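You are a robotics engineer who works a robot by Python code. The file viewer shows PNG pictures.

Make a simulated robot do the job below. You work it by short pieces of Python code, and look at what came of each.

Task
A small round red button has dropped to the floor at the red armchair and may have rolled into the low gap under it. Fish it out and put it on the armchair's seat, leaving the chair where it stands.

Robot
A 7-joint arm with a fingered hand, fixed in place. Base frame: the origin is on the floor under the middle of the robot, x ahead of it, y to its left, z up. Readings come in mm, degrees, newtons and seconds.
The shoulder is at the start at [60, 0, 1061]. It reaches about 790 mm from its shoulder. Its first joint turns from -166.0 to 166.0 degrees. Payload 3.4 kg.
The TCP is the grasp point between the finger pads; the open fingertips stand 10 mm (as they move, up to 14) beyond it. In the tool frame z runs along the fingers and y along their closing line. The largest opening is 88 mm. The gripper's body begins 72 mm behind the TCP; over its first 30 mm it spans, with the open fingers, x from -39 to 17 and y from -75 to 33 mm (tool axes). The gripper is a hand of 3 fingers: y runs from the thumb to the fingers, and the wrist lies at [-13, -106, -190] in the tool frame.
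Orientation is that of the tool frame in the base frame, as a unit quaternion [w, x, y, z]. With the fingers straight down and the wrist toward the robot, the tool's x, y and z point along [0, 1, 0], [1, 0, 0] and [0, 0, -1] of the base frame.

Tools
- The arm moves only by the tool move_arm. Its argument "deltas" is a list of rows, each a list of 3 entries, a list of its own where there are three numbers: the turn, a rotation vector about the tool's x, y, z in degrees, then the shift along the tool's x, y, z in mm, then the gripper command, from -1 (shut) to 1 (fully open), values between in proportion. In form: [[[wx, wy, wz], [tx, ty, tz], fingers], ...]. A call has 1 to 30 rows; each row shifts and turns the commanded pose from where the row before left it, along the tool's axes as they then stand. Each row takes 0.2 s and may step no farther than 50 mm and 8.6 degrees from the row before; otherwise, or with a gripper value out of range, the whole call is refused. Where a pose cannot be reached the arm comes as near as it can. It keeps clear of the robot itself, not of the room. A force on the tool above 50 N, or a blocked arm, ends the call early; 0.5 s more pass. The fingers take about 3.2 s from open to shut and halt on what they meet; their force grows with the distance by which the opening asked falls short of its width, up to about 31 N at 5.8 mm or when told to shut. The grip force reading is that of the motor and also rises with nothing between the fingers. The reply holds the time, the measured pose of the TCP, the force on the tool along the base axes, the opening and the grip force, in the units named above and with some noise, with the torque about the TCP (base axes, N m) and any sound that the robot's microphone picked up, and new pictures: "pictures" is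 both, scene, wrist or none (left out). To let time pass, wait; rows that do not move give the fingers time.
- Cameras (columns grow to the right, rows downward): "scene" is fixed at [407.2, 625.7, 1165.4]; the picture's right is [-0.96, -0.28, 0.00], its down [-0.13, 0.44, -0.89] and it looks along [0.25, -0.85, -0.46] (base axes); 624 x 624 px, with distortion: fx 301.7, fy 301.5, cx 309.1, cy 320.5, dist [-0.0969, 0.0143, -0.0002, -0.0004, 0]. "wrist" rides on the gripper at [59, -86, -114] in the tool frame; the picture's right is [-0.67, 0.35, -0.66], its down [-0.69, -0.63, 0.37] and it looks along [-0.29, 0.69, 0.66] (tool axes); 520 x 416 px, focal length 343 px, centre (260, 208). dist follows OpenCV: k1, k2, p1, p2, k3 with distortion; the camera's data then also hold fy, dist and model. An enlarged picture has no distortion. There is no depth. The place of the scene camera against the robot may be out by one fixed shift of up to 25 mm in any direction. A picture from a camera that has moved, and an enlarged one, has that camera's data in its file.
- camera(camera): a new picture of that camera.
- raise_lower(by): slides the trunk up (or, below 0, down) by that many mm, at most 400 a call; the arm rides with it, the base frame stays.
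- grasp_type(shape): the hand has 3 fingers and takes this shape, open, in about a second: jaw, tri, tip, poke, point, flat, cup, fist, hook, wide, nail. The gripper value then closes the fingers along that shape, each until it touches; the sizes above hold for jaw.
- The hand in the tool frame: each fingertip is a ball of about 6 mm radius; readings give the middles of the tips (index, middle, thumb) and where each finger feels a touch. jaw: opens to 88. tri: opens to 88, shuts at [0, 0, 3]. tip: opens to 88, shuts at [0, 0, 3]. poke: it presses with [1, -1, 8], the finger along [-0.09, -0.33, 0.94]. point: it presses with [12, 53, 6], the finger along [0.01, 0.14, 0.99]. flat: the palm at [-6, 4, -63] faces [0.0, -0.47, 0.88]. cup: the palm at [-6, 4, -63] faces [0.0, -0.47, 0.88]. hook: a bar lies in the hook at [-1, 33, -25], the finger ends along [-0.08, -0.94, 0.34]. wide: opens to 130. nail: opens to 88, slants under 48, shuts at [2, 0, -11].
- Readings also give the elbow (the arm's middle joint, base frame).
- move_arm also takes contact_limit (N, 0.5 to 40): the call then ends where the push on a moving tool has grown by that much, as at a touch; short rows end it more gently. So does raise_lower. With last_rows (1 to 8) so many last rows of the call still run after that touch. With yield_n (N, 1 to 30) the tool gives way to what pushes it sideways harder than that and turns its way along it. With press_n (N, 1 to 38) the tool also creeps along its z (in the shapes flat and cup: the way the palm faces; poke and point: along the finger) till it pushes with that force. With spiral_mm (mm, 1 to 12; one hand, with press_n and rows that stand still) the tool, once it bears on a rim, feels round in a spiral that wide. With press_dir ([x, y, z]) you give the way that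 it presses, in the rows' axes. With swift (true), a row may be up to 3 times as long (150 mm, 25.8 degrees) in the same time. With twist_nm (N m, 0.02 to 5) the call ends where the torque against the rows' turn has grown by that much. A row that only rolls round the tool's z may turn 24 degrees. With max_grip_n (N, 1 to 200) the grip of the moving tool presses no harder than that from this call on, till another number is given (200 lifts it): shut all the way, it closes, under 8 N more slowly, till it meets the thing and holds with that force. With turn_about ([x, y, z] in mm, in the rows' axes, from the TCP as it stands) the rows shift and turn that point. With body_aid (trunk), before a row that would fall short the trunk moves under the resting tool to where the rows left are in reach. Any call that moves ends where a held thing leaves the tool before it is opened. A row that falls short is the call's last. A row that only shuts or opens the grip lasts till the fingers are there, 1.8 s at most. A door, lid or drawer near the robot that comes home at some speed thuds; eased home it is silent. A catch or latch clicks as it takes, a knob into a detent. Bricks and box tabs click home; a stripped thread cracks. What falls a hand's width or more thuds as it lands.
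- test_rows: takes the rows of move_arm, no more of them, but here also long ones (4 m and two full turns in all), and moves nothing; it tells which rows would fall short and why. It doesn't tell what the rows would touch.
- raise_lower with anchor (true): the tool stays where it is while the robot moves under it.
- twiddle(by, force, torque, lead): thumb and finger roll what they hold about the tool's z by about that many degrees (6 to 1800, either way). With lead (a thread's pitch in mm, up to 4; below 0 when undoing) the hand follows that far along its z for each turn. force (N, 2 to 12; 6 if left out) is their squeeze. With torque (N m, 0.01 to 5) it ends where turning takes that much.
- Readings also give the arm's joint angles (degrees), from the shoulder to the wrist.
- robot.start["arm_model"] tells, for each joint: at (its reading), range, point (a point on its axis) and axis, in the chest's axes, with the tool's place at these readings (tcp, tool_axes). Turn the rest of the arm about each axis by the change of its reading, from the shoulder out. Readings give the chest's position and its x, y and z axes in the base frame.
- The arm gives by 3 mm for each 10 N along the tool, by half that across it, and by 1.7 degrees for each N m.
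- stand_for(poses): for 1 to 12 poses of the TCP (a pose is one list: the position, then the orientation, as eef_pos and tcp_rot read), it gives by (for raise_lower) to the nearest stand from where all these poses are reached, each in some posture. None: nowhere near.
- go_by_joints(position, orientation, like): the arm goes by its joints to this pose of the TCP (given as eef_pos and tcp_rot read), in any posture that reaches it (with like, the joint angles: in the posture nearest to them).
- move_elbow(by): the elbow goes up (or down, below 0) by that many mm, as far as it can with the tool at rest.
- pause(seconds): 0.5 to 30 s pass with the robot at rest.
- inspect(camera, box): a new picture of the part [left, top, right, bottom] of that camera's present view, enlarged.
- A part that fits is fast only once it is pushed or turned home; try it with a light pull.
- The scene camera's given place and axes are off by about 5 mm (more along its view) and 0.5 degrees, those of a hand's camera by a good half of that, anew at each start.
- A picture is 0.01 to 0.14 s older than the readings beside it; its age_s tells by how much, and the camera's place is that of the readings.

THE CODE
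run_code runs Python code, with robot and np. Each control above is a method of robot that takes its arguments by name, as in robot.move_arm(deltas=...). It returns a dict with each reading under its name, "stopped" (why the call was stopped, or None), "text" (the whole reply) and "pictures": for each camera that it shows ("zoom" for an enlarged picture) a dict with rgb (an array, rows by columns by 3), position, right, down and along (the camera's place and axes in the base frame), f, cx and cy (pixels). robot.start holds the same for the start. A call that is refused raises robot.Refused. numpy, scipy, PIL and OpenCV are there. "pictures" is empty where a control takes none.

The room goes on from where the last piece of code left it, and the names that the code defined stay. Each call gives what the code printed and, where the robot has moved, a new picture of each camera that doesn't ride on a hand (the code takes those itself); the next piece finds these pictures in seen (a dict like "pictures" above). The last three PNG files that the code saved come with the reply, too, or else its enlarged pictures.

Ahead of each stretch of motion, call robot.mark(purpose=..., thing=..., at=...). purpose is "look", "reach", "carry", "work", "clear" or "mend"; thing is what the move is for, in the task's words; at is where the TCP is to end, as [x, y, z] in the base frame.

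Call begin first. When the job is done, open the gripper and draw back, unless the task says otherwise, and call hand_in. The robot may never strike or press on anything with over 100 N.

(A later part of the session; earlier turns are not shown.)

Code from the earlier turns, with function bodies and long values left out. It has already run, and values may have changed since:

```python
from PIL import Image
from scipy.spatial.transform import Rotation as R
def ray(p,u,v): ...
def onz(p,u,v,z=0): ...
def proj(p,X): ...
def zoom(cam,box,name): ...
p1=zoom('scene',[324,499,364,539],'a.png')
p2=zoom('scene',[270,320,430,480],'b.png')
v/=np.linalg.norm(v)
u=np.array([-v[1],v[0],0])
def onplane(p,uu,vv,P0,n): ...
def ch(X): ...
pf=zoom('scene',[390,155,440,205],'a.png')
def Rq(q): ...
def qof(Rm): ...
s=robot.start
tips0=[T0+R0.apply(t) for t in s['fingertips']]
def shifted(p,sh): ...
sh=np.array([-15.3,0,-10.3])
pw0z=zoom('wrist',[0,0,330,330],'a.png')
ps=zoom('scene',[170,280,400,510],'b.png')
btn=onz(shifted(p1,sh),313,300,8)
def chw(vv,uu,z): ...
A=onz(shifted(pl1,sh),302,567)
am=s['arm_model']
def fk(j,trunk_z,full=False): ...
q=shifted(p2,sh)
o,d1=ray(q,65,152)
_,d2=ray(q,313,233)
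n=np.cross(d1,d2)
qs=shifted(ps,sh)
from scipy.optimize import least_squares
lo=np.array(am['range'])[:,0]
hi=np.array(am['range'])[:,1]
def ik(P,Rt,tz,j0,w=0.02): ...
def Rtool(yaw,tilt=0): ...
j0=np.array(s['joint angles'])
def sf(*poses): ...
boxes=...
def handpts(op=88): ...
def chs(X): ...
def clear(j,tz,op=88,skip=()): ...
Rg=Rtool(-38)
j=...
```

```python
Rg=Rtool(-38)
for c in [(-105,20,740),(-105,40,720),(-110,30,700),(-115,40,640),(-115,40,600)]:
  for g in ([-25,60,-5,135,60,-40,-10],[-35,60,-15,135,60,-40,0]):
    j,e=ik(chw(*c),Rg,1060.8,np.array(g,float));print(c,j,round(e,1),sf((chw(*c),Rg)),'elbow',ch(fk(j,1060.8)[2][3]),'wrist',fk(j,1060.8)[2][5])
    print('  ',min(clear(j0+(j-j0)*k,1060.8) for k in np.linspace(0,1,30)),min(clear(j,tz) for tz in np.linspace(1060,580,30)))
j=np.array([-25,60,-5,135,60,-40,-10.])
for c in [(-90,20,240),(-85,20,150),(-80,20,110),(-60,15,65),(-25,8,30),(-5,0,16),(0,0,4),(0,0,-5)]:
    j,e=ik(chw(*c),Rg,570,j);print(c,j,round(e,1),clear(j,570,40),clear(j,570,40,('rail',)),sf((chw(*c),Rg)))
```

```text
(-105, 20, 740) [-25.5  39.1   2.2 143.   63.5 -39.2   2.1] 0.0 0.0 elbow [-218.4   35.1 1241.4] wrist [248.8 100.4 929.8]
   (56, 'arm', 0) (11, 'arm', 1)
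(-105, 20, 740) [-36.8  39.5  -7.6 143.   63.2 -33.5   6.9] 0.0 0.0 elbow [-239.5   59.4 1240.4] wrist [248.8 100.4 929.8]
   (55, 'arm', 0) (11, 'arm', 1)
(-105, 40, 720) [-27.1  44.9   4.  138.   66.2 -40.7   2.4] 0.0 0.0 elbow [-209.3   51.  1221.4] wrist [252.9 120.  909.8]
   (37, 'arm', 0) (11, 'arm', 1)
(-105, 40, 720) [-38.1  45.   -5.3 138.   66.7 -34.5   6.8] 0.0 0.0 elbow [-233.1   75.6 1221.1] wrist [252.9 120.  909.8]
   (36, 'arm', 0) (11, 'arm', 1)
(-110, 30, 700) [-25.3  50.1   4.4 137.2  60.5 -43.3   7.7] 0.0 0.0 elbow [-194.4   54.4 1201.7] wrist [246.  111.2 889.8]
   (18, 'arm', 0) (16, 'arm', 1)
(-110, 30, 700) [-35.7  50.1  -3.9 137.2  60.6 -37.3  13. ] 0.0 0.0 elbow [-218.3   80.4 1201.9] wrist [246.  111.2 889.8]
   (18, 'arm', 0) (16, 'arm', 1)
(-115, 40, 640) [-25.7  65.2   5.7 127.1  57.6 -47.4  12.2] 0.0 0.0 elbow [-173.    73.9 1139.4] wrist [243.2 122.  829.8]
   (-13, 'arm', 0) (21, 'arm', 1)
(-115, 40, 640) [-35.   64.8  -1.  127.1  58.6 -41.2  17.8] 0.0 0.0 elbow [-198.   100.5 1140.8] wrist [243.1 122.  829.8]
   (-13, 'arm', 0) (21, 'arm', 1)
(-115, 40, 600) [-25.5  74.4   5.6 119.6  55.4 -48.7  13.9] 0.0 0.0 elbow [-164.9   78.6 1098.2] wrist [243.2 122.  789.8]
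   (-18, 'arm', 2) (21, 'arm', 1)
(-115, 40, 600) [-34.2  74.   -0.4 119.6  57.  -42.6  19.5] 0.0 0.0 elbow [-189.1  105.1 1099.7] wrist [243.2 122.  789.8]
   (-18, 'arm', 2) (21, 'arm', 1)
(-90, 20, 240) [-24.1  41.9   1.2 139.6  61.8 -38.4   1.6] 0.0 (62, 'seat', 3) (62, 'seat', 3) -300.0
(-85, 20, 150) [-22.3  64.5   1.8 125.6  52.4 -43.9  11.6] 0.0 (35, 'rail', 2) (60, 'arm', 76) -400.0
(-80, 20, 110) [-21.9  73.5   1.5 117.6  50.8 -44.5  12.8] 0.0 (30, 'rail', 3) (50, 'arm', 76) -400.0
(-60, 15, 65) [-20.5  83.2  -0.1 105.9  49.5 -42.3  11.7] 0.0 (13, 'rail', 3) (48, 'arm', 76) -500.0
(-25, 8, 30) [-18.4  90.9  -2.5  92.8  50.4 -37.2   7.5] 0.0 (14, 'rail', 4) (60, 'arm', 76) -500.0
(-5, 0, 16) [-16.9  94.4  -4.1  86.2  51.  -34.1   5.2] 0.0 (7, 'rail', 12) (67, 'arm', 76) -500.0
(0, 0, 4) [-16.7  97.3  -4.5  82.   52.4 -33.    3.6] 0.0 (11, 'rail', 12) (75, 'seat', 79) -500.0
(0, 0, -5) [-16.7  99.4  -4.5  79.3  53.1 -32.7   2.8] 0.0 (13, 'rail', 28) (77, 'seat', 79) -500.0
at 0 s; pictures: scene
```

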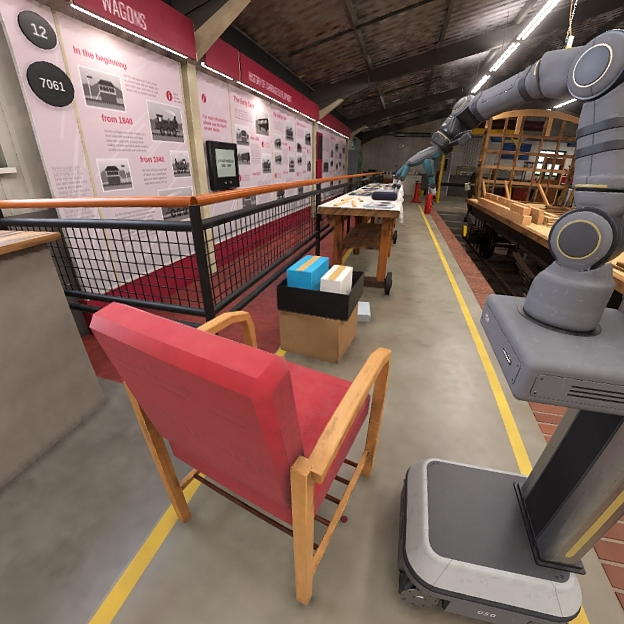

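```python
fl=lambda X:[float(x) for x in X]
P=chw(-100,35,750)
j,e=ik(P,Rg,1060.8,np.array([-28,45,0,138,65,-40,0.]));print(j,e,min(clear(j0+(j-j0)*k,1060.8) for k in np.linspace(0,1,30)))
robot.mark(purpose='reach',thing='red button',at=fl(P))
r=robot.grasp_type(shape='nail');print(r['fingertips'])
r=robot.go_by_joints(position=fl(P),orientation=fl(qof(Rg)),like=fl(j));print(r['text'])
cur=r
w1=robot.camera(camera='wrist')['pictures']['wrist'];Image.fromarray(w1['rgb']).resize((1040,832),Image.LANCZOS).save('a.png')
z1=zoom('scene',[320,280,520,480],'b.png')
```

```text
[-28.4  36.7   1.5 141.5  70.2 -37.2  -3.3] 0.0035419964895113247 (65, 'arm', 0)
[[1.4, 48.9, 2.4], [-6.6, -2.7, -35.0], [0.1, -50.7, 0.3]]
clock: 3.8
eef_pos: [348.2, 60.7, 749.6]
tcp_rot: [0.001, 0.898, 0.439, -0.001]
ft_force: [0.0, -0.5, -1.1]
torque: [-0.01, -0.01, 0.03]
opening: 88.0
gripper_force: 0.0
shape: nail
fingertips: [[0.1, 49.4, 2.0], [-7.7, -4.3, -40.7], [0.1, -50.7, 0.3]]
joint angles: [-28.5, 36.8, 1.4, 141.4, 70.3, -37.2, -3.5]
elbow: [218.0, 88.7, 1249.1]
trunk travel left (down, up): [-534.0, 56.0]
chest position: [0.1, 0.5, 1060.7]
chest axes: [[1.0, 0.0, 0.0004], [0.0, 1.0, -0.0008], [-0.0004, 0.0008, 1.0]]
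at 4 s; pictures: scene, a.png, b.png
```

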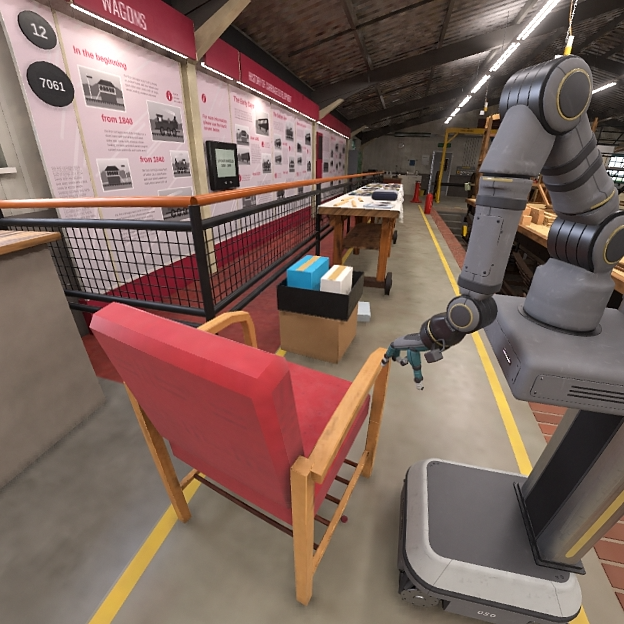

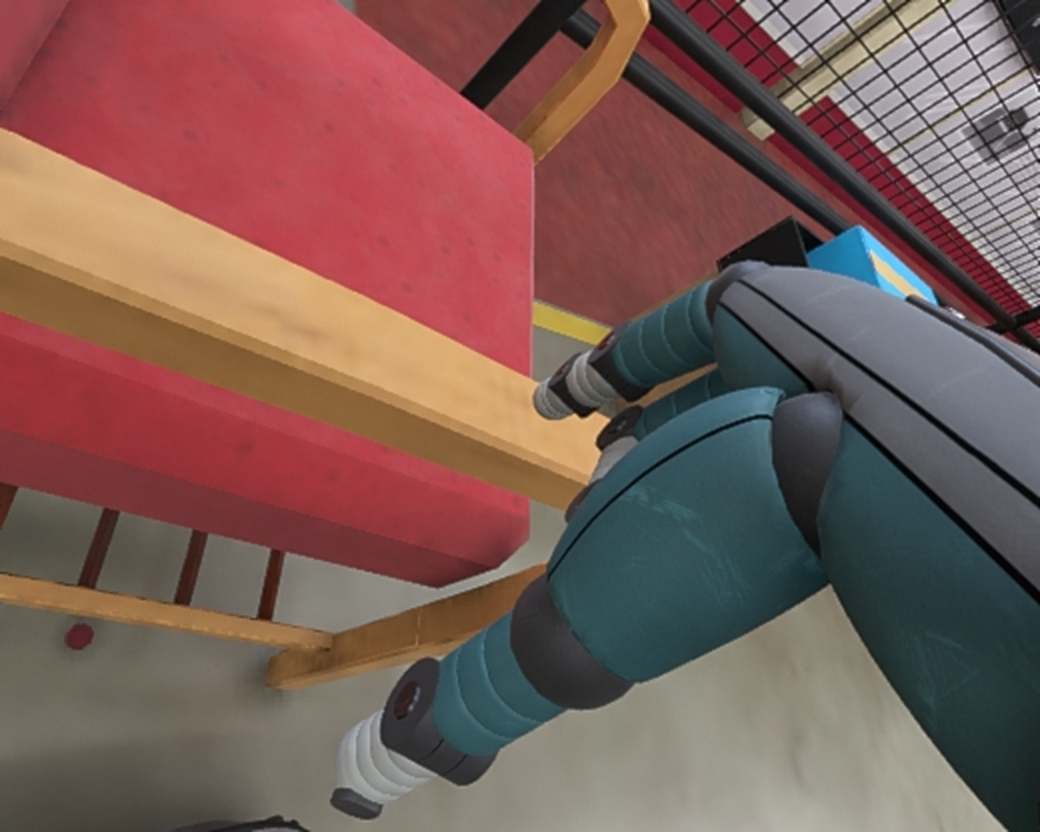

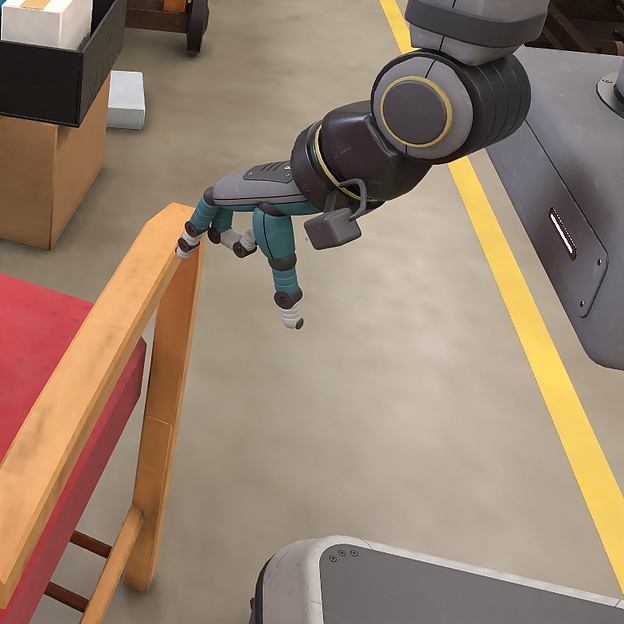

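```python
T1=np.array(cur['eef_pos']);R1=Rq(cur['tcp_rot'])
tips1=[T1+R1.apply(t) for t in cur['fingertips']]
obs=[(pf,tips0[0],(80,465)),(pf,tips0[2],(522,470)),(z1,tips1[0],(184,251)),(z1,tips1[2],(291,320))]
def fit(obs):
    return least_squares(lambda sh:np.concatenate([(proj(shifted(p,sh),X)-px)/p['f']*1000 for p,X,px in obs]),[0,0,0.])
f_=fit(obs);print(f_.x,f_.fun)
print('button wrist',onz(w1,79/2,636/2,6),'leg',onz(w1,283/2,690/2,0),onz(w1,266/2,683/2,0),A)
for sh_ in (sh,f_.x):
    print('sh',sh_,onz(shifted(p1,sh_),313,300,8))
    q=shifted(p2,sh_)
    def edge(q,a,b,w,pxs):
        o,d1=ray(q,*a);_,d2=ray(q,*b);n=np.cross(d1,d2);return [ch(onplane(w,px[0]/2,px[1]/2,o,n)) for px in pxs]
    print('armrest outer bottom',edge(q,(203,622),(437,165),w1,[(0,311),(300,416),(560,510)]))
    print('armrest outer top',edge(q,(200,598),(433,145),w1,[(0,252),(300,366),(580,485)]))
    print('armrest inner top',edge(q,(150,522),(380,132),w1,[(0,127),(300,266),(530,376)]))
    print('seat front',edge(q,(65,152),(313,233),w1,[(532,160),(531,360),(528,520)]))
    q=shifted(p1,sh_)
    print('rail outer bottom',edge(q,(377,0),(118,624),w1,[(0,603),(150,626),(320,652)]))
    print('rail inner top',edge(q,(275,0),(0,605),w1,[(0,572),(150,599),(320,631)]))
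```

```text
[-16.   -5.6  -9.3] [ 1.   0.4  2.2 -0.3 -1.5  1.9 -1.2 -1.8]
button wrist [434.5  -4.4   6. ] leg [ 360.2 -226.8    0. ] [ 370.2 -205.7    0. ] [ 371.1 -194.9    0. ]
sh [-15.3   0.  -10.3] [438.6   4.    8. ]
armrest outer bottom [array([-36.5, 137.1, 656.1]), array([-36.3,  49.8, 658.2]), array([-34.7, -76.4, 656.4])]
armrest outer top [array([-36.6, 140.8, 683.8]), array([-36.2,  63.6, 686.8]), array([-31. , -69.5, 676. ])]
armrest inner top [array([  3.2, 153.6, 679.3]), array([  3.8,  69.1, 682.4]), array([  5.8, -33.9, 682.8])]
seat front [array([ 510.8, -235.7,  453.2]), array([ 235.8, -246.6,  443.5]), array([  65.3, -243.1,  446.3])]
rail outer bottom [array([ 1.7, 73. , 86.2]), array([ -2.3, -49.2, 110.4]), array([  -8. , -213.7,  145. ])]
rail inner top [array([ 23.6,  83.1, 106.3]), array([ 13.9, -33.9, 148.3]), array([   7.4, -197.7,  171. ])]
sh [-16.   -5.6  -9.3] [438.   -2.2   8. ]
armrest outer bottom [array([-35.2, 137.2, 653.7]), array([-35. ,  49. , 655.9]), array([-33.4, -78.7, 654.1])]
armrest outer top [array([-35.5, 140.9, 682. ]), array([-35. ,  63. , 685.1]), array([-29.8, -71.4, 674.1])]
armrest inner top [array([  4.4, 153.8, 677.9]), array([  5. ,  68.7, 681. ]), array([  7. , -35.2, 681.4])]
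seat front [array([ 475. , -216.2,  475.4]), array([ 214.8, -226.5,  466.2]), array([  53.5, -223.2,  468.8])]
rail outer bottom [array([ 5.4, 71.7, 67.8]), array([  1.3, -53.4,  92.6]), array([  -4.6, -221.8,  128. ])]
rail inner top [array([28. , 82. , 87.5]), array([ 18.1, -37.9, 130.5]), array([  11.4, -205.8,  153.8])]
at 4 s; pictures: none, as the robot has not moved
```

```python
def rows_for(wps,P0,R0_):
    """wps: list of (P,R,grip) one per row"""
    out=[];Pc=np.array(P0,float);Rc=R0_
    for P,Rt,g in wps:
        out.append([fl(np.degrees((Rc.inv()*Rt).as_rotvec())),fl(Rc.inv().apply(np.array(P)-Pc)),float(g)]);Pc=np.array(P,float);Rc=Rt
    return out
def pose(r): return np.array(r['eef_pos']),Rq(r['tcp_rot'])
gv=lambda op:op/44-1
print([(c,sf((chw(*c),Rg))) for c in [(-105,35,190),(-105,35,150),(-105,35,130),(-105,35,110),(-95,35,130),(-95,35,110),(-85,30,90),(-75,25,70),(-65,20,55),(-50,15,35)]])
wps=[(chw(vv,35,z),Rg,gv(38)) for vv,z in [(-103,746),(-106,738),(-109,727),(-110,713),(-110,697),(-110,678),(-110,657),(-108,635),(-106,615),(-104,602),(-103,597)]]
rows=rows_for(wps,*pose(cur))
print(robot.test_rows(deltas=rows)['text'])
```

```text
[((-105, 35, 190), -300.0), ((-105, 35, 150), -400.0), ((-105, 35, 130), -400.0), ((-105, 35, 110), None), ((-95, 35, 130), -400.0), ((-95, 35, 110), -400.0), ((-85, 30, 90), -400.0), ((-75, 25, 70), None), ((-65, 20, 55), -500.0), ((-50, 15, 35), -500.0)]
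every row is in reach
fingertips at the last pose, as now bent (base frame): [[384.0, 28.0, 595.0], [338.0, 55.0, 637.0], [306.0, 89.0, 596.0]]
at 4 s; pictures: scene
```

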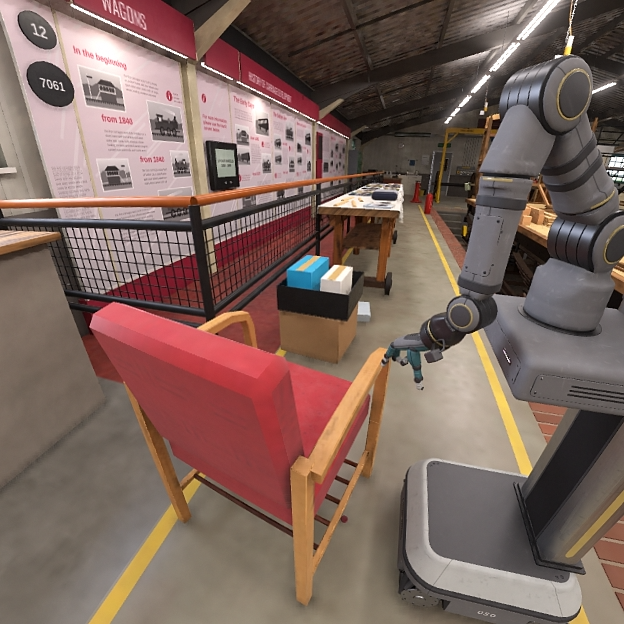

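```python
wps=[(chw(vv,35,z),Rg,gv(38)) for vv,z in [(-103,746),(-106,738),(-109,727),(-110,713),(-110,697),(-110,678),(-110,657),(-107,635),(-103,615),(-100,600),(-98,594)]]
robot.mark(purpose='reach',thing='red button',at=fl(wps[-1][0]))
cur=robot.move_arm(deltas=rows_for(wps,*pose(cur)),pictures='wrist');print(cur['text'])
w2=cur['pictures']['wrist'];Image.fromarray(w2['rgb']).resize((1040,832),Image.LANCZOS).save('a.png')
z2=zoom('scene',[330,340,490,500],'b.png')
j=np.array(cur['joint angles']);print([clear(j,tz,40) for tz in np.linspace(1060,580,13)])
```

```text
clock: 6.5
eef_pos: [349.6, 57.1, 593.9]
tcp_rot: [0.0, 0.898, 0.439, -0.002]
ft_force: [0.2, -0.3, -0.3]
torque: [0.0, -0.03, 0.01]
opening: 37.6
gripper_force: 0.1
shape: nail
fingertips: [[0.9, 24.8, -11.6], [-6.4, -3.1, -39.8], [1.0, -25.5, -11.1]]
joint angles: [-27.3, 75.1, 1.4, 117.1, 54.3, -44.3, 14.9]
elbow: [292.2, 120.0, 1096.1]
joints allow a turn about the tool's z of: [290.0, -360.0]
trunk travel left (down, up): [-534.0, 56.0]
chest position: [0.3, 0.5, 1060.7]
chest axes: [[1.0, 0.0, 0.0002], [0.0, 1.0, -0.0009], [-0.0002, 0.0009, 1.0]]
[(24, 'arm', 3), (24, 'arm', 3), (29, 'arm', 3), (57, 'arm', 3), (61, 'seat', 2), (61, 'seat', 3), (61, 'seat', 3), (61, 'seat', 3), (61, 'seat', 3), (65, 'rail', 0), (53, 'rail', 0), (48, 'rail', 2), (47, 'rail', 3)]
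at 6 s; pictures: scene, a.png, b.png
```

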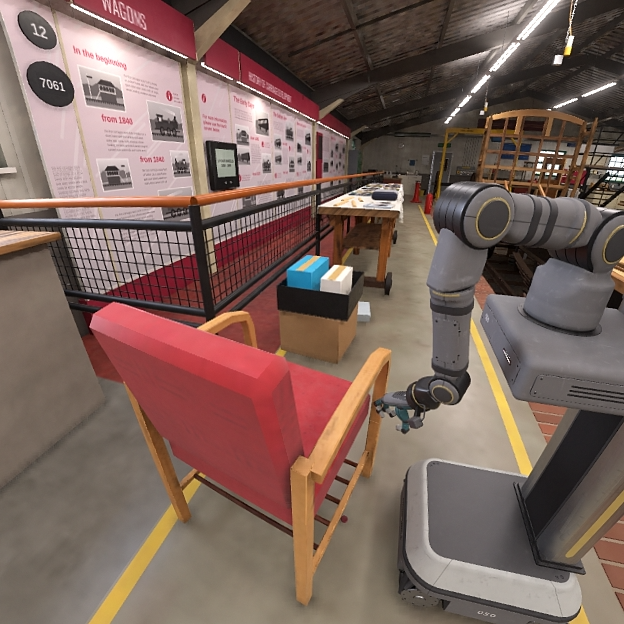

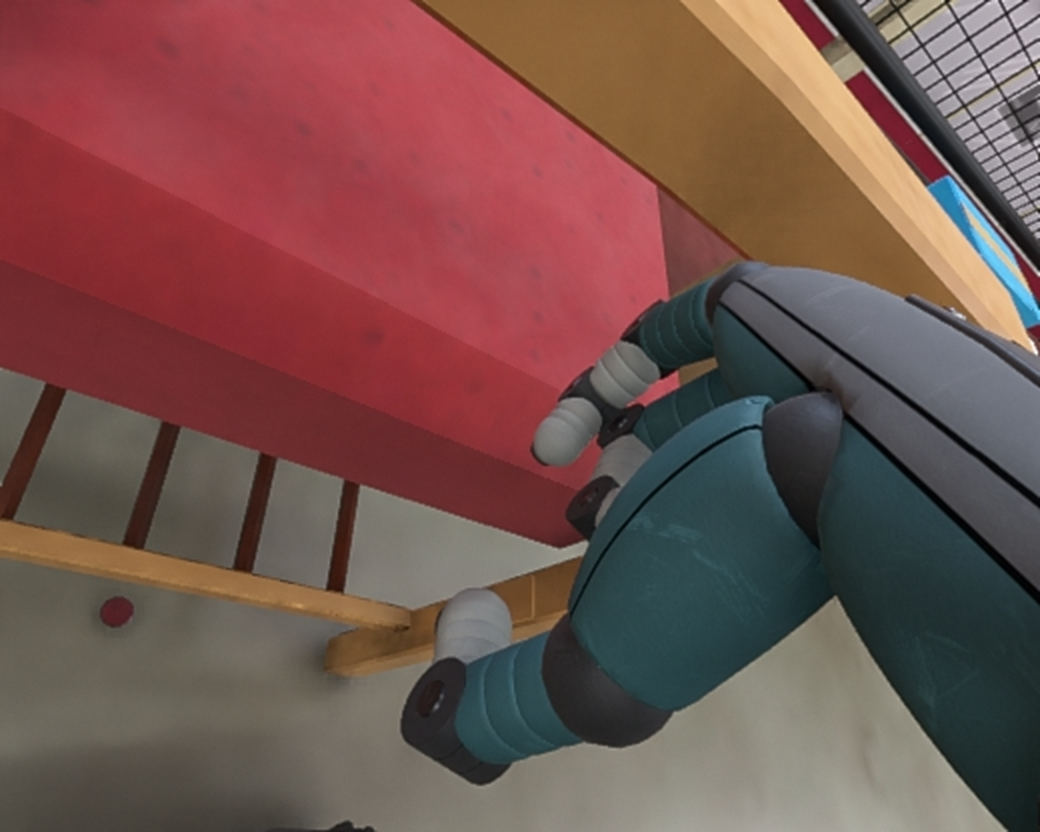

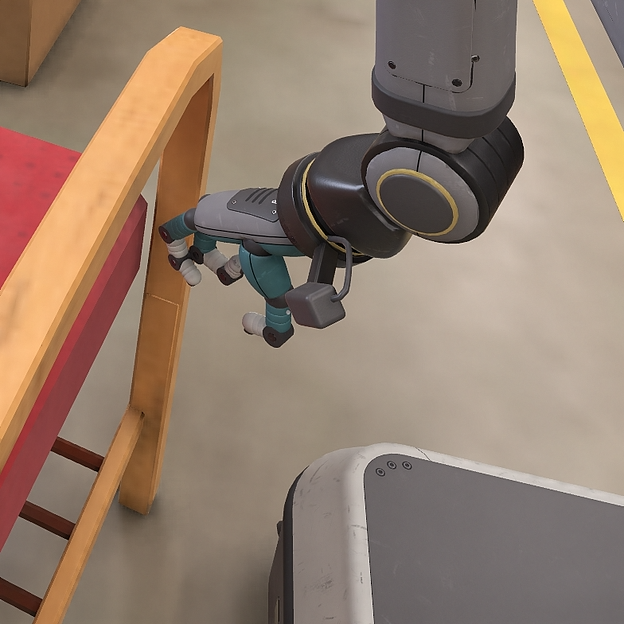

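```python
P=np.array(cur['eef_pos'])+[0,0,-400]
robot.mark(purpose='reach',thing='red button',at=fl(P))
cur=robot.raise_lower(by=-400);print(cur['text'])
w3=robot.camera(camera='wrist')['pictures']['wrist'];Image.fromarray(w3['rgb']).resize((1040,832),Image.LANCZOS).save('a.png')
z3=zoom('scene',[310,420,450,560],'b.png')
```

```text
clock: 11.9
eef_pos: [350.5, 57.3, 196.2]
tcp_rot: [0.001, 0.898, 0.439, -0.001]
ft_force: [-0.3, 0.4, -0.4]
torque: [-0.01, 0.02, -0.01]
opening: 37.6
gripper_force: 0.1
shape: nail
fingertips: [[0.9, 24.8, -11.6], [-6.4, -3.1, -39.8], [1.0, -25.5, -11.1]]
joint angles: [-27.2, 74.8, 1.6, 117.3, 54.4, -44.4, 14.8]
elbow: [292.4, 119.2, 697.9]
trunk travel left (down, up): [-134.0, 456.0]
chest position: [0.2, 0.7, 660.4]
chest axes: [[1.0, 0.0, 0.0002], [0.0, 1.0, -0.0009], [-0.0002, 0.0009, 1.0]]
at 12 s; pictures: scene, a.png, b.png
```

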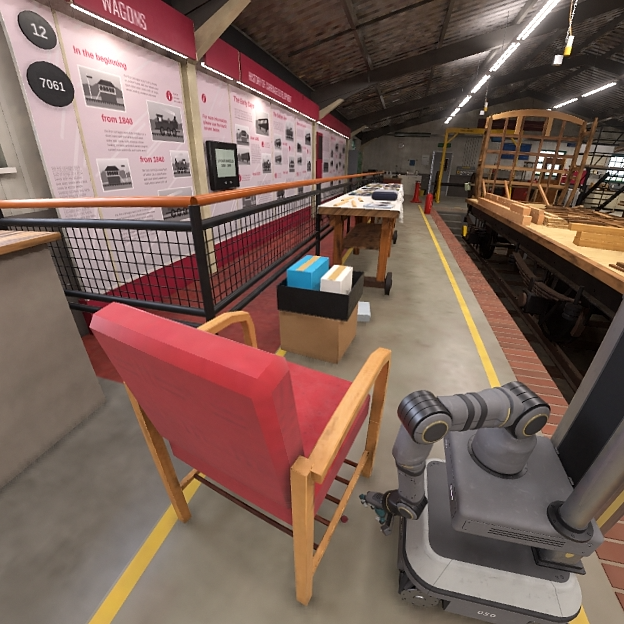

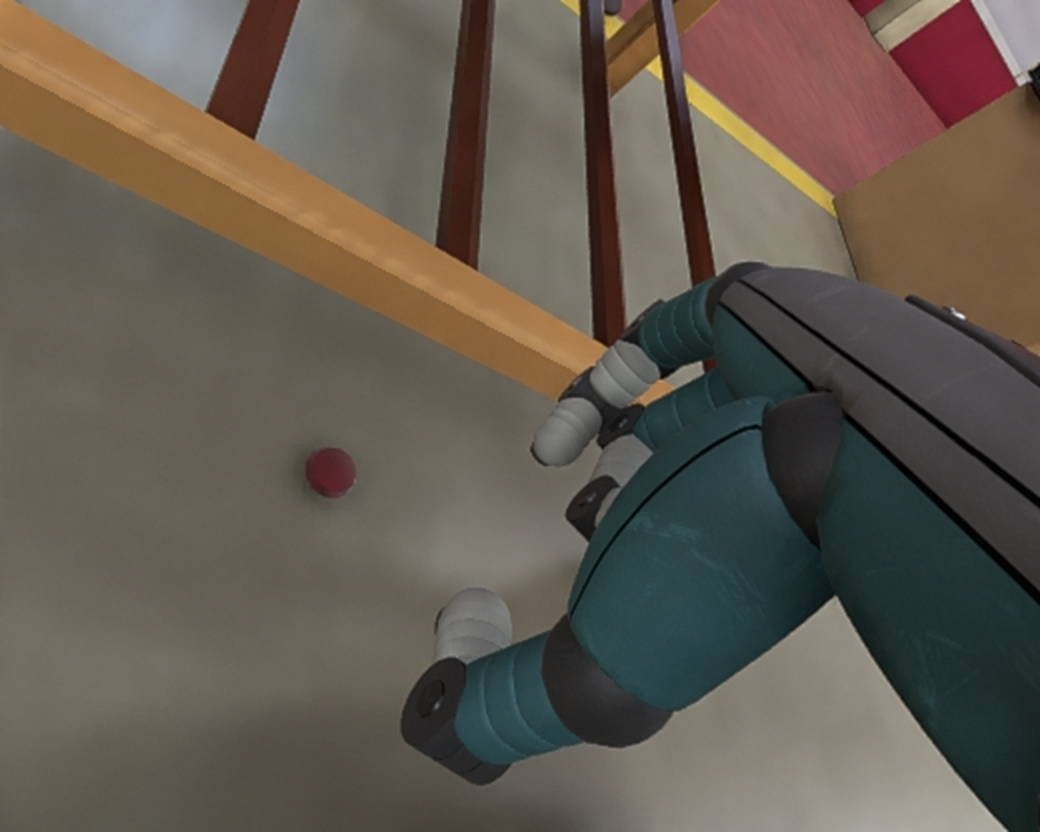

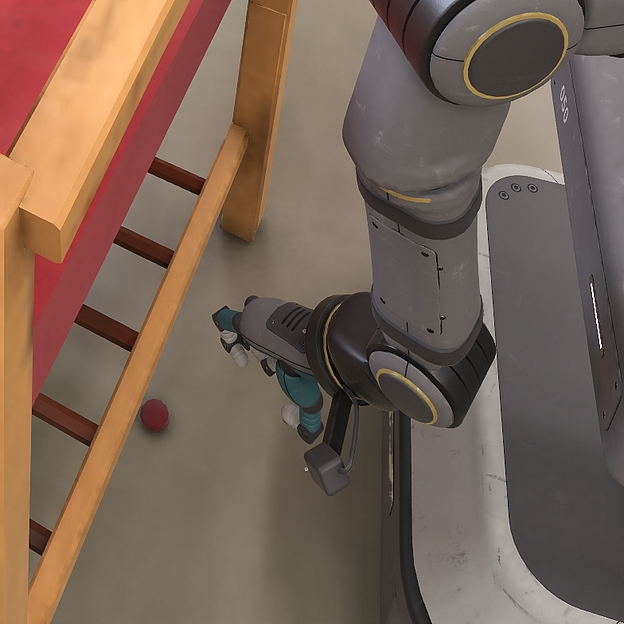

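```python
wz3=zoom('wrist',[135,212,195,260],'a.png')
print('button',[onz(w3,330.5/2,472/2,z) for z in (3,6,9)],onz(w2,117/2,611/2,6))
T3,R3=pose(cur)
tips3=[T3+R3.apply(t) for t in cur['fingertips']]
print('tips in wrist',[proj(w3,t)*2 for t in tips3])
obs3=obs+[(z3,tips3[0],(241,360)),(z3,tips3[2],(288,411))]
f_=fit(obs3);print(f_.x,f_.fun)
f3=least_squares(lambda a:np.concatenate([(proj(shifted(p,[a[0],a[1],-10]),X)-px) for p,X,px in obs3[-2:]]),[0,0.]);print(f3.x,f3.fun)
for sh_ in (f_.x,np.r_[f3.x,-10]):
    q=shifted(p1,sh_);print('btn',onz(q,313,300,8))
    print('rail outer bottom',edge(q,(377,0),(118,624),w3,[(0,127),(300,277),(550,399)]))
    print('rail inner top',edge(q,(275,0),(0,605),w3,[(47,0),(300,165),(600,343)]))
print('rail by wrist only',edge(w2,(0,558/2),(400/2,630/2),w3,[(0,127),(300,277),(550,399)]))
print('knuckle',R3.inv().apply(onplane(shifted(z3,np.r_[f3.x,-10]),212,316,T3,R3.apply([1,0,0]))-T3))
T2=np.array([349.6,57.1,593.9])
for px in [(160,230),(182,213),(198,198),(193,279),(250,322),(293,333)]: print('z2',px,R3.inv().apply(onplane(shifted(z2,f_.x),*px,T2,R3.apply([1,0,0]))-T2))
print('seat top edge',edge(w1,(0,338/2),(525/2,520/2),w2,[(0,108),(300,262),(560,398)]))
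def tri(*o):
    Am=np.zeros((3,3));b=np.zeros(3)
    for p,px in o:
        c,d=ray(p,*px);M=np.eye(3)-np.outer(d,d);Am+=M;b+=M@c
    X=np.linalg.solve(Am,b);return X,[proj(p,X)-px for p,px in o]
```

```text
button [array([435. ,  -5.4,   3. ]), array([433.9,  -3.8,   6. ]), array([432.7,  -2.2,   9. ])] [433.5  -3.4   6. ]
tips in wrist [array([564.7, 439.4]), array([651.9, 512.4]), array([480.7, 616.5])]
[-16.5  -8.3 -10. ] [ 0.3 -0.4  1.9 -1.1 -2.4  3.1 -1.8 -0.2  1.2 -3.2  2.   1. ]
[-17.9  -9.6] [-0.5 -2.6  0.5  2.4]
btn [437.4  -4.4   8. ]
rail outer bottom [array([ -6.4, 150.9, 139. ]), array([ -6.2,  70.5, 137.5]), array([ -6.2, -37.8, 137.7])]
rail inner top [array([ 13.8, 151.7, 164.5]), array([ 13.8,  85.1, 160. ]), array([ 12. , -43.5, 160.9])]
btn [436.1  -5.7   8. ]
rail outer bottom [array([ -7.7, 150.6, 140.4]), array([ -7.4,  71. , 139. ]), array([ -7.5, -36.4, 139.2])]
rail inner top [array([ 12.6, 151.5, 165.6]), array([ 12.6,  85.4, 161.1]), array([ 10.8, -42.2, 161.9])]
rail by wrist only [array([-12.3, 149.8, 146. ]), array([-10.7,  72.2, 142.9]), array([ -9.1, -34.6, 141.1])]
knuckle [ -0.   58.4 -19.4]
z2 (160, 230) [ -0.   57.9 -27.1]
z2 (182, 213) [ -0.   41.5 -54.7]
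z2 (198, 198) [  0.   30.6 -75.7]
z2 (193, 279) [-0.  24.8 -8. ]
z2 (250, 322) [ -0.  -23.6 -10. ]
z2 (293, 333) [  0.  -54.  -27.5]
seat top edge [array([ 45.9, 160.7, 484.1]), array([ 47.2,  54.2, 481. ]), array([  51.6, -106.5,  471.5])]
at 12 s; pictures: a.png
```

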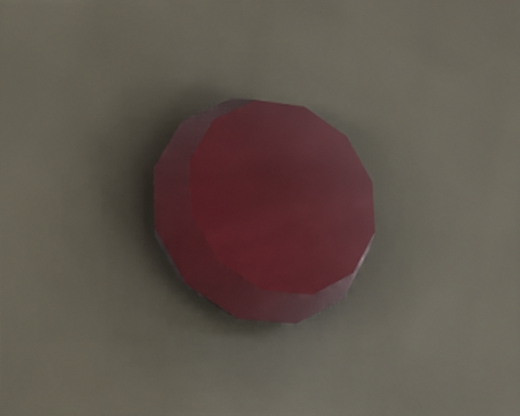

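```python
boxes['rail']=([-9,-220,136],[14,275,170]);boxes['arm']=([-38,-255,600],[15,305,688])
B0=np.array([434.8,-4.2,0]);print(ch(B0))
print([onz(wz3,*px,7) for px in [(282,197),(247,100),(374,200),(310,293),(190,195)]],[onz(wz3,*px,1) for px in [(215,101),(153,200),(200,295),(297,322)]])
P=np.array(cur['eef_pos'])+[0,0,-75]
robot.mark(purpose='reach',thing='red button',at=fl(P))
cur=robot.raise_lower(by=-75);print(cur['text'])
w4=robot.camera(camera='wrist')['pictures']['wrist'];Image.fromarray(w4['rgb']).resize((1040,832),Image.LANCZOS).save('a.png')
path=[(-93,33,110),(-85,30,93),(-74,26,74),(-62,21,55),(-48,14,37),(-34,7,23),(-20,0,14),(-9,-5,11),(-2.5,-9,10)]
wps=[(chw(*c),Rg,gv(38)) for c in path]
print(robot.test_rows(deltas=rows_for(wps,*pose(cur)))['text'])
j=np.array(cur['joint angles']);tz=cur['chest position'][2]
for P,_,_ in wps:
    j,e=ik(P,Rg,tz,j);print(j,round(e,1),clear(j,tz,70))
```

```text
[-2.1 -8.8  0. ]
[array([435.1,  -5.9,   7. ]), array([446.8,  -1.8,   7. ]), array([436.1, -18. ,   7. ]), array([423.6,  -9. ,   7. ]), array([434.1,   5.7,   7. ])] [array([448.7,  -0.8,   1. ]), array([435.3,   7.4,   1. ]), array([424.3,   1.8,   1. ]), array([422. , -10.4,   1. ])]
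clock: 13.4
eef_pos: [350.8, 57.9, 120.4]
tcp_rot: [0.0, 0.898, 0.439, -0.001]
ft_force: [0.0, 0.7, 0.2]
torque: [0.01, -0.01, -0.02]
opening: 37.6
gripper_force: 0.0
shape: nail
fingertips: [[0.9, 24.8, -11.6], [-6.4, -3.1, -39.8], [1.0, -25.5, -11.1]]
joint angles: [-27.4, 74.7, 1.4, 117.4, 54.4, -44.3, 14.9]
elbow: [290.2, 120.3, 619.3]
trunk travel left (down, up): [-59.0, 531.0]
chest position: [1.4, 0.6, 586.1]
chest axes: [[1.0, 0.0, 0.0002], [0.0, 1.0, -0.0009], [-0.0002, 0.0009, 1.0]]
every row is in reach
fingertips at the last pose, as now bent (base frame): [[454.0, -19.0, 20.0], [427.0, -9.0, 49.0], [413.0, 11.0, 20.0]]
[-27.   77.1   1.1 114.7  53.9 -44.   15. ] 0.0 (30, 'rail', 1)
[-26.3  80.8   0.3 110.5  53.1 -43.2  14.7] 0.0 (26, 'rail', 1)
[-25.3  84.8  -0.7 105.2  52.3 -41.8  14. ] 0.0 (20, 'rail', 2)
[-24.2  88.9  -1.8  99.6  51.8 -40.2  13.1] 0.0 (16, 'rail', 3)
[-22.9  92.9  -3.1  93.8  51.4 -38.2  11.9] 0.0 (19, 'rail', 3)
[-21.5  96.2  -4.3  88.4  51.3 -36.1  10.5] 0.0 (20, 'rail', 4)
[-20.2  98.5  -5.6  84.1  51.4 -34.    9.1] 0.0 (20, 'rail', 4)
[-19.2  99.4  -6.6  81.6  51.6 -32.3   8.1] 0.0 (11, 'rail', 12)
[-18.5  99.8  -7.2  80.3  51.4 -31.4   7.6] 0.0 (4, 'rail', 12)
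at 13 s; pictures: scene, a.png
```

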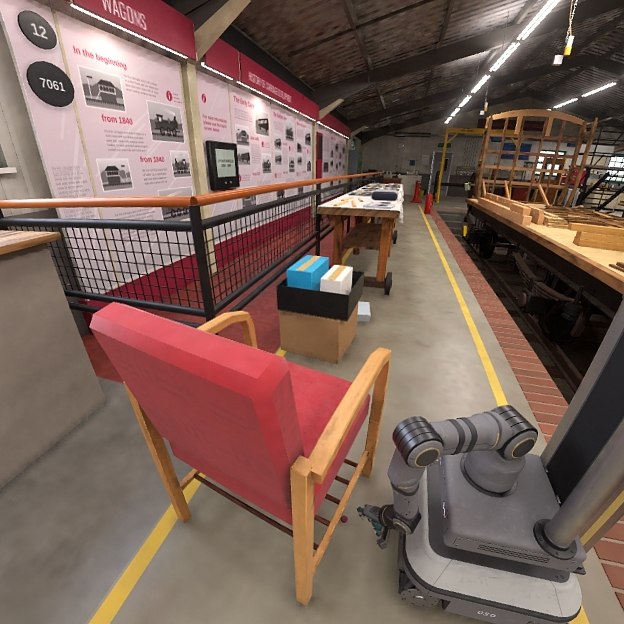

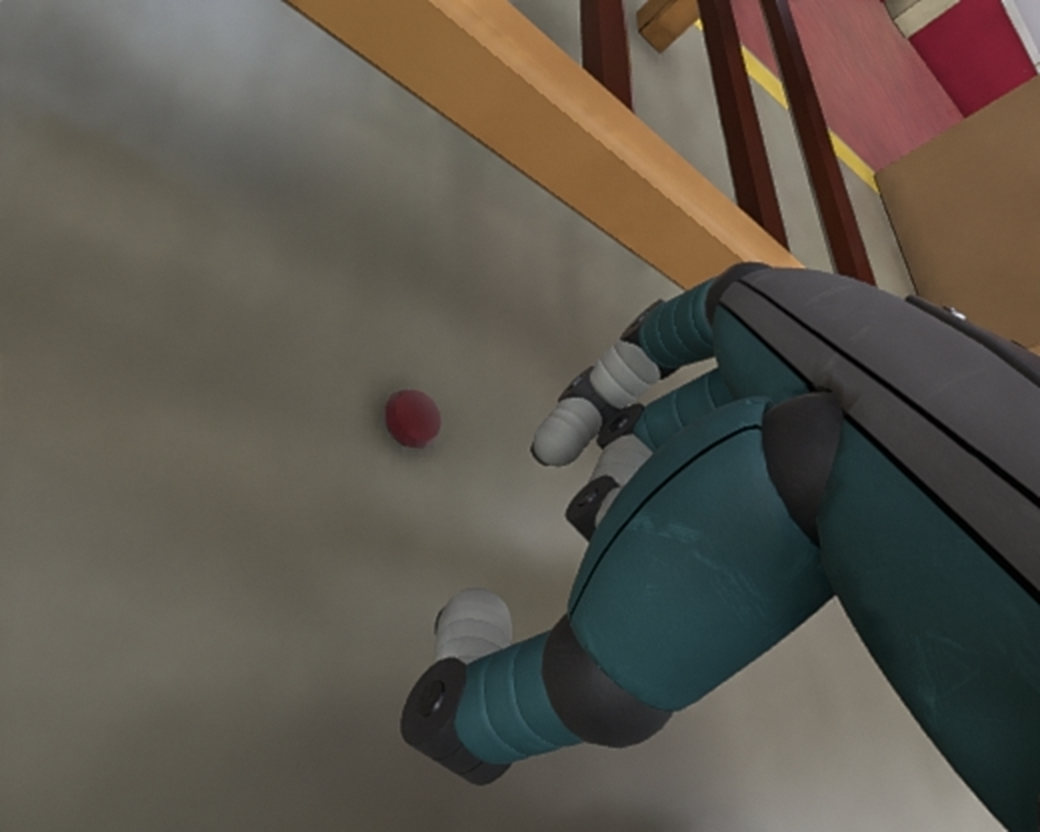

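```python
q=shifted(z2,f_.x)
for px,h in [((279,195),122),((285,172),122),((295,185),136),((287,298),125)]: print(px,ch(onz(q,*px,T2[2]+h))-ch(T2))
print('rail',edge(shifted(p1,np.r_[f3.x,-10]),(377,0),(118,624),w4,[(284,0),(500,156),(684,290)]))
print('button',onz(w4,412.5/2,418.5/2,4))
```

```text
(279, 195) [-24.2  15.5 122. ]
(285, 172) [-22.9  -7.4 122. ]
(295, 185) [-32.2  19.5 136. ]
(287, 298) [-45.8  98.8 125. ]
rail [array([ -7.7, 110.8, 140.8]), array([ -7.7,  53.5, 140.7]), array([ -7.7, -21.6, 140.2])]
button [434.8  -4.9   4. ]
at 13 s; pictures: none, as the robot has not moved
```

```python
Pg=np.array([434.8,-4.9,9])-Rg.apply([1.2,-0.3,0])
wps[-1]=(Pg,Rg,gv(38))
robot.mark(purpose='reach',thing='red button',at=fl(Pg))
cur=robot.move_arm(deltas=rows_for(wps,*pose(cur)),pictures='wrist');print(cur['text'])
w5=robot.camera(camera='wrist')['pictures']['wrist'];Image.fromarray(w5['rgb']).resize((1040,832),Image.LANCZOS).save('a.png')
z5=zoom('scene',[315,470,405,560],'b.png')
wz5=zoom('wrist',[170,200,320,320],'c.png')
```

```text
clock: 15.2
eef_pos: [367.0, 46.2, 78.5]
tcp_rot: [-0.002, 0.9, 0.436, 0.002]
ft_force: [-0.4, 1.0, 0.2]
torque: [-0.01, 0.0, 0.02]
opening: 37.6
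gripper_force: 0.0
shape: nail
fingertips: [[0.9, 24.8, -11.6], [-6.4, -3.1, -39.8], [1.0, -25.5, -11.1]]
joint angles: [-25.5, 83.7, -0.3, 107.1, 52.2, -42.5, 15.0]
elbow: [296.9, 112.1, 580.4]
out of reach, approached as far as the arm can: row 3 (row 3: the arm would meet the robot's body; short by 7.0 mm and 0.0 degrees)
joints allow a turn about the tool's z of: [260.0, 0.0]
trunk travel left (down, up): [-59.0, 531.0]
chest position: [1.4, 0.6, 586.2]
chest axes: [[1.0, 0.0, 0.0002], [0.0, 1.0, -0.0008], [-0.0002, 0.0008, 1.0]]
at 15 s; pictures: scene, a.png, b.png, c.png
```

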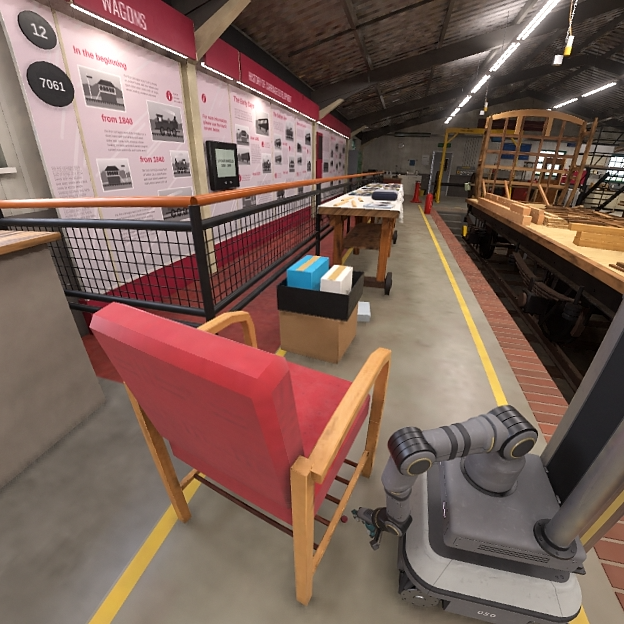

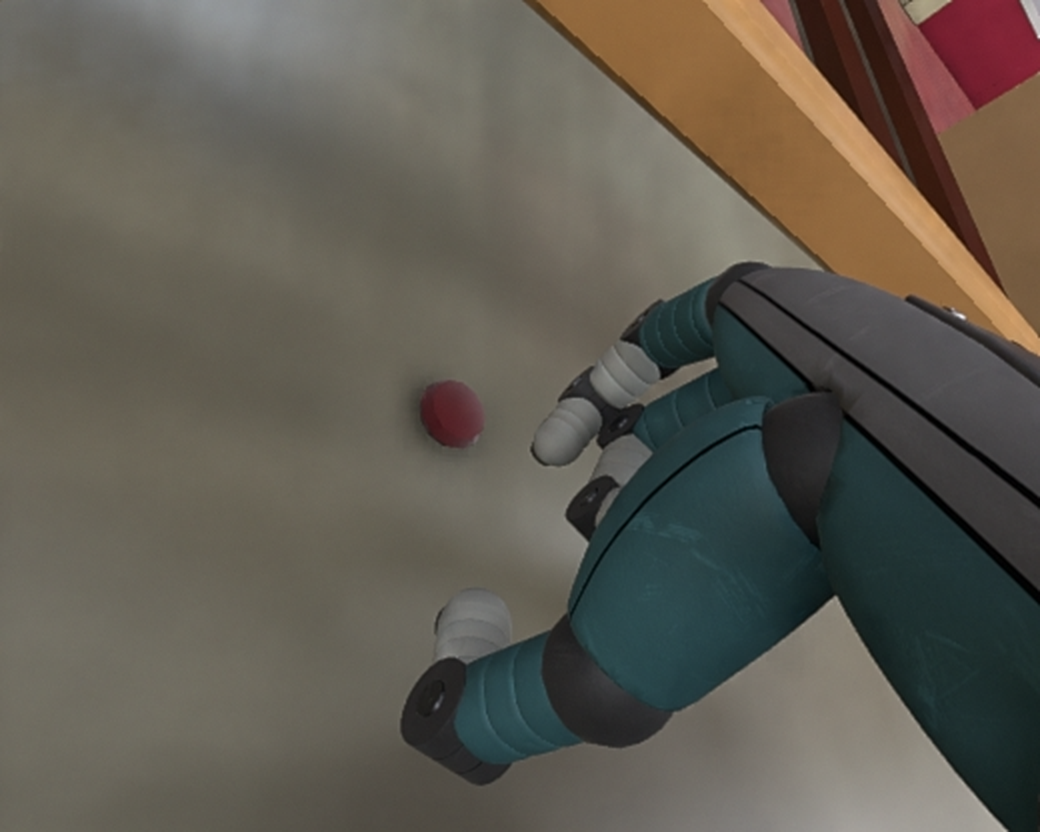

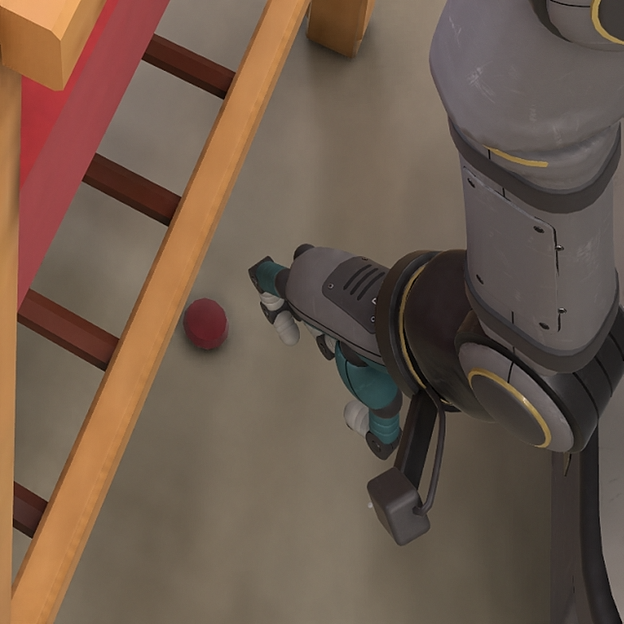

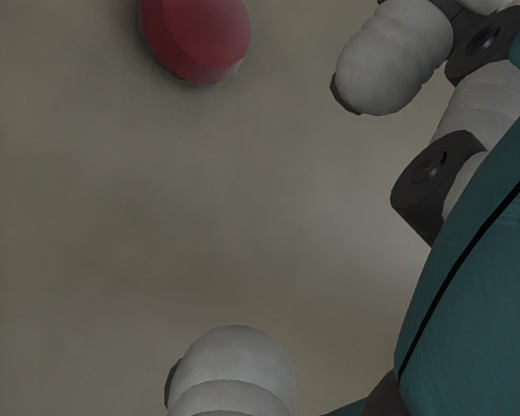

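```python
def minx(z,Rt,y=35):
    a,b=335,430
    for _ in range(6):
        m=(a+b)/2
        if sf((np.array([m,y,z]),Rt)) is None:a=m
        else:b=m
    return round(b)
for yaw,tilt in ((-38,0),(-48,0),(-54,0),(-38,-5),(-46,-3)):
    print(yaw,tilt,[(z,minx(z,Rtool(yaw,tilt))) for z in (95,78,60,40,20,5)])
print(ch(cur['eef_pos']))
```

```text
-38 0 [(95, 357), (78, 368), (60, 375), (40, 375), (20, 375), (5, 375)]
-48 0 [(95, 348), (78, 357), (60, 363), (40, 365), (20, 365), (5, 365)]
-54 0 [(95, 342), (78, 350), (60, 356), (40, 356), (20, 356), (5, 356)]
-38 -5 [(95, 342), (78, 350), (60, 359), (40, 362), (20, 362), (5, 362)]
-46 -3 [(95, 342), (78, 350), (60, 359), (40, 360), (20, 360), (5, 360)]
[-78.8  26.5  78.5]
at 15 s; pictures: scene
```

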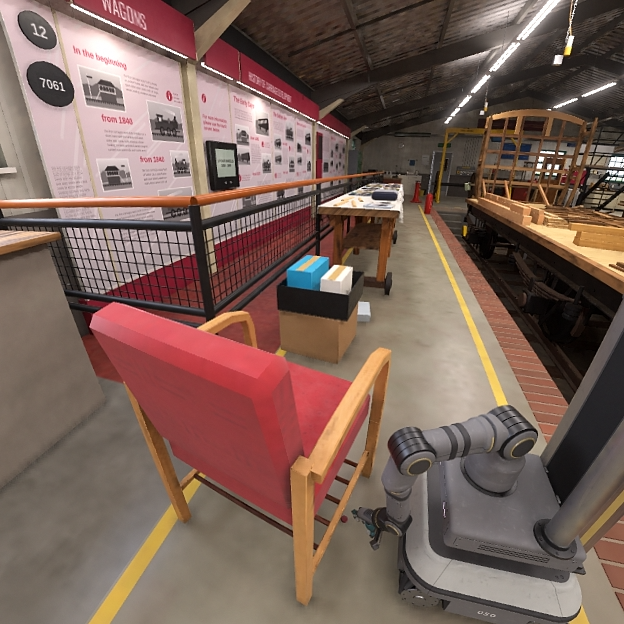

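```python
Rg=Rtool(-40)
print(onz(w5,452/2,414/2,4))
Pg=np.array([434.8,-4.9,9])-Rg.apply([1.2,-0.3,0])
inpath=[(376,46,75),(383,45,62),(390,40,45),(401,28,28),(415,13,16),(427,2,10.5)]
wps=[(np.array(c,float),Rg,gv(38)) for c in inpath]+[(Pg,Rg,gv(38))]
t=robot.test_rows(deltas=rows_for(wps,*pose(cur)))['text'];print(t)
j=np.array(cur['joint angles'])
for P,_,_ in wps:
    j,e=ik(P,Rg,tz,j);print(round(e,1),clear(j,tz,70))
if t.startswith('every'):
    robot.mark(purpose='reach',thing='red button',at=fl(Pg))
    cur=robot.move_arm(deltas=rows_for(wps,*pose(cur)));print(cur['text'])
    w6=robot.camera(camera='wrist')['pictures']['wrist'];Image.fromarray(w6['rgb']).resize((1040,832),Image.LANCZOS).save('a.png')
    z6=zoom('scene',[315,470,405,560],'b.png')
    wz6=zoom('wrist',[170,200,320,320],'c.png')
```

```text
[435.2  -4.6   4. ]
every row is in reach
fingertips at the last pose, as now bent (base frame): [[455.0, -21.0, 21.0], [428.0, -10.0, 50.0], [415.0, 11.0, 21.0]]
0.0 (16, 'rail', 2)
0.0 (14, 'rail', 3)
0.0 (17, 'rail', 3)
0.0 (23, 'rail', 4)
0.0 (20, 'rail', 4)
0.0 (13, 'rail', 12)
0.0 (4, 'rail', 12)
clock: 17.1
eef_pos: [435.7, -5.5, 9.7]
tcp_rot: [0.001, 0.906, 0.424, 0.0]
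ft_force: [0.2, -0.5, -0.6]
torque: [-0.02, -0.02, -0.02]
opening: 37.6
gripper_force: 0.0
shape: nail
fingertips: [[0.9, 24.8, -11.6], [-6.4, -3.1, -39.8], [1.0, -25.5, -11.1]]
joint angles: [-18.3, 99.8, -7.0, 79.9, 53.8, -31.2, 6.6]
elbow: [300.2, 76.0, 505.8]
joints allow a turn about the tool's z of: [70.0, -130.0]
trunk travel left (down, up): [-59.0, 531.0]
chest position: [1.4, 0.5, 586.2]
chest axes: [[1.0, 0.0, 0.0001], [0.0, 1.0, -0.0007], [-0.0001, 0.0007, 1.0]]
at 17 s; pictures: scene, a.png, b.png, c.png
```

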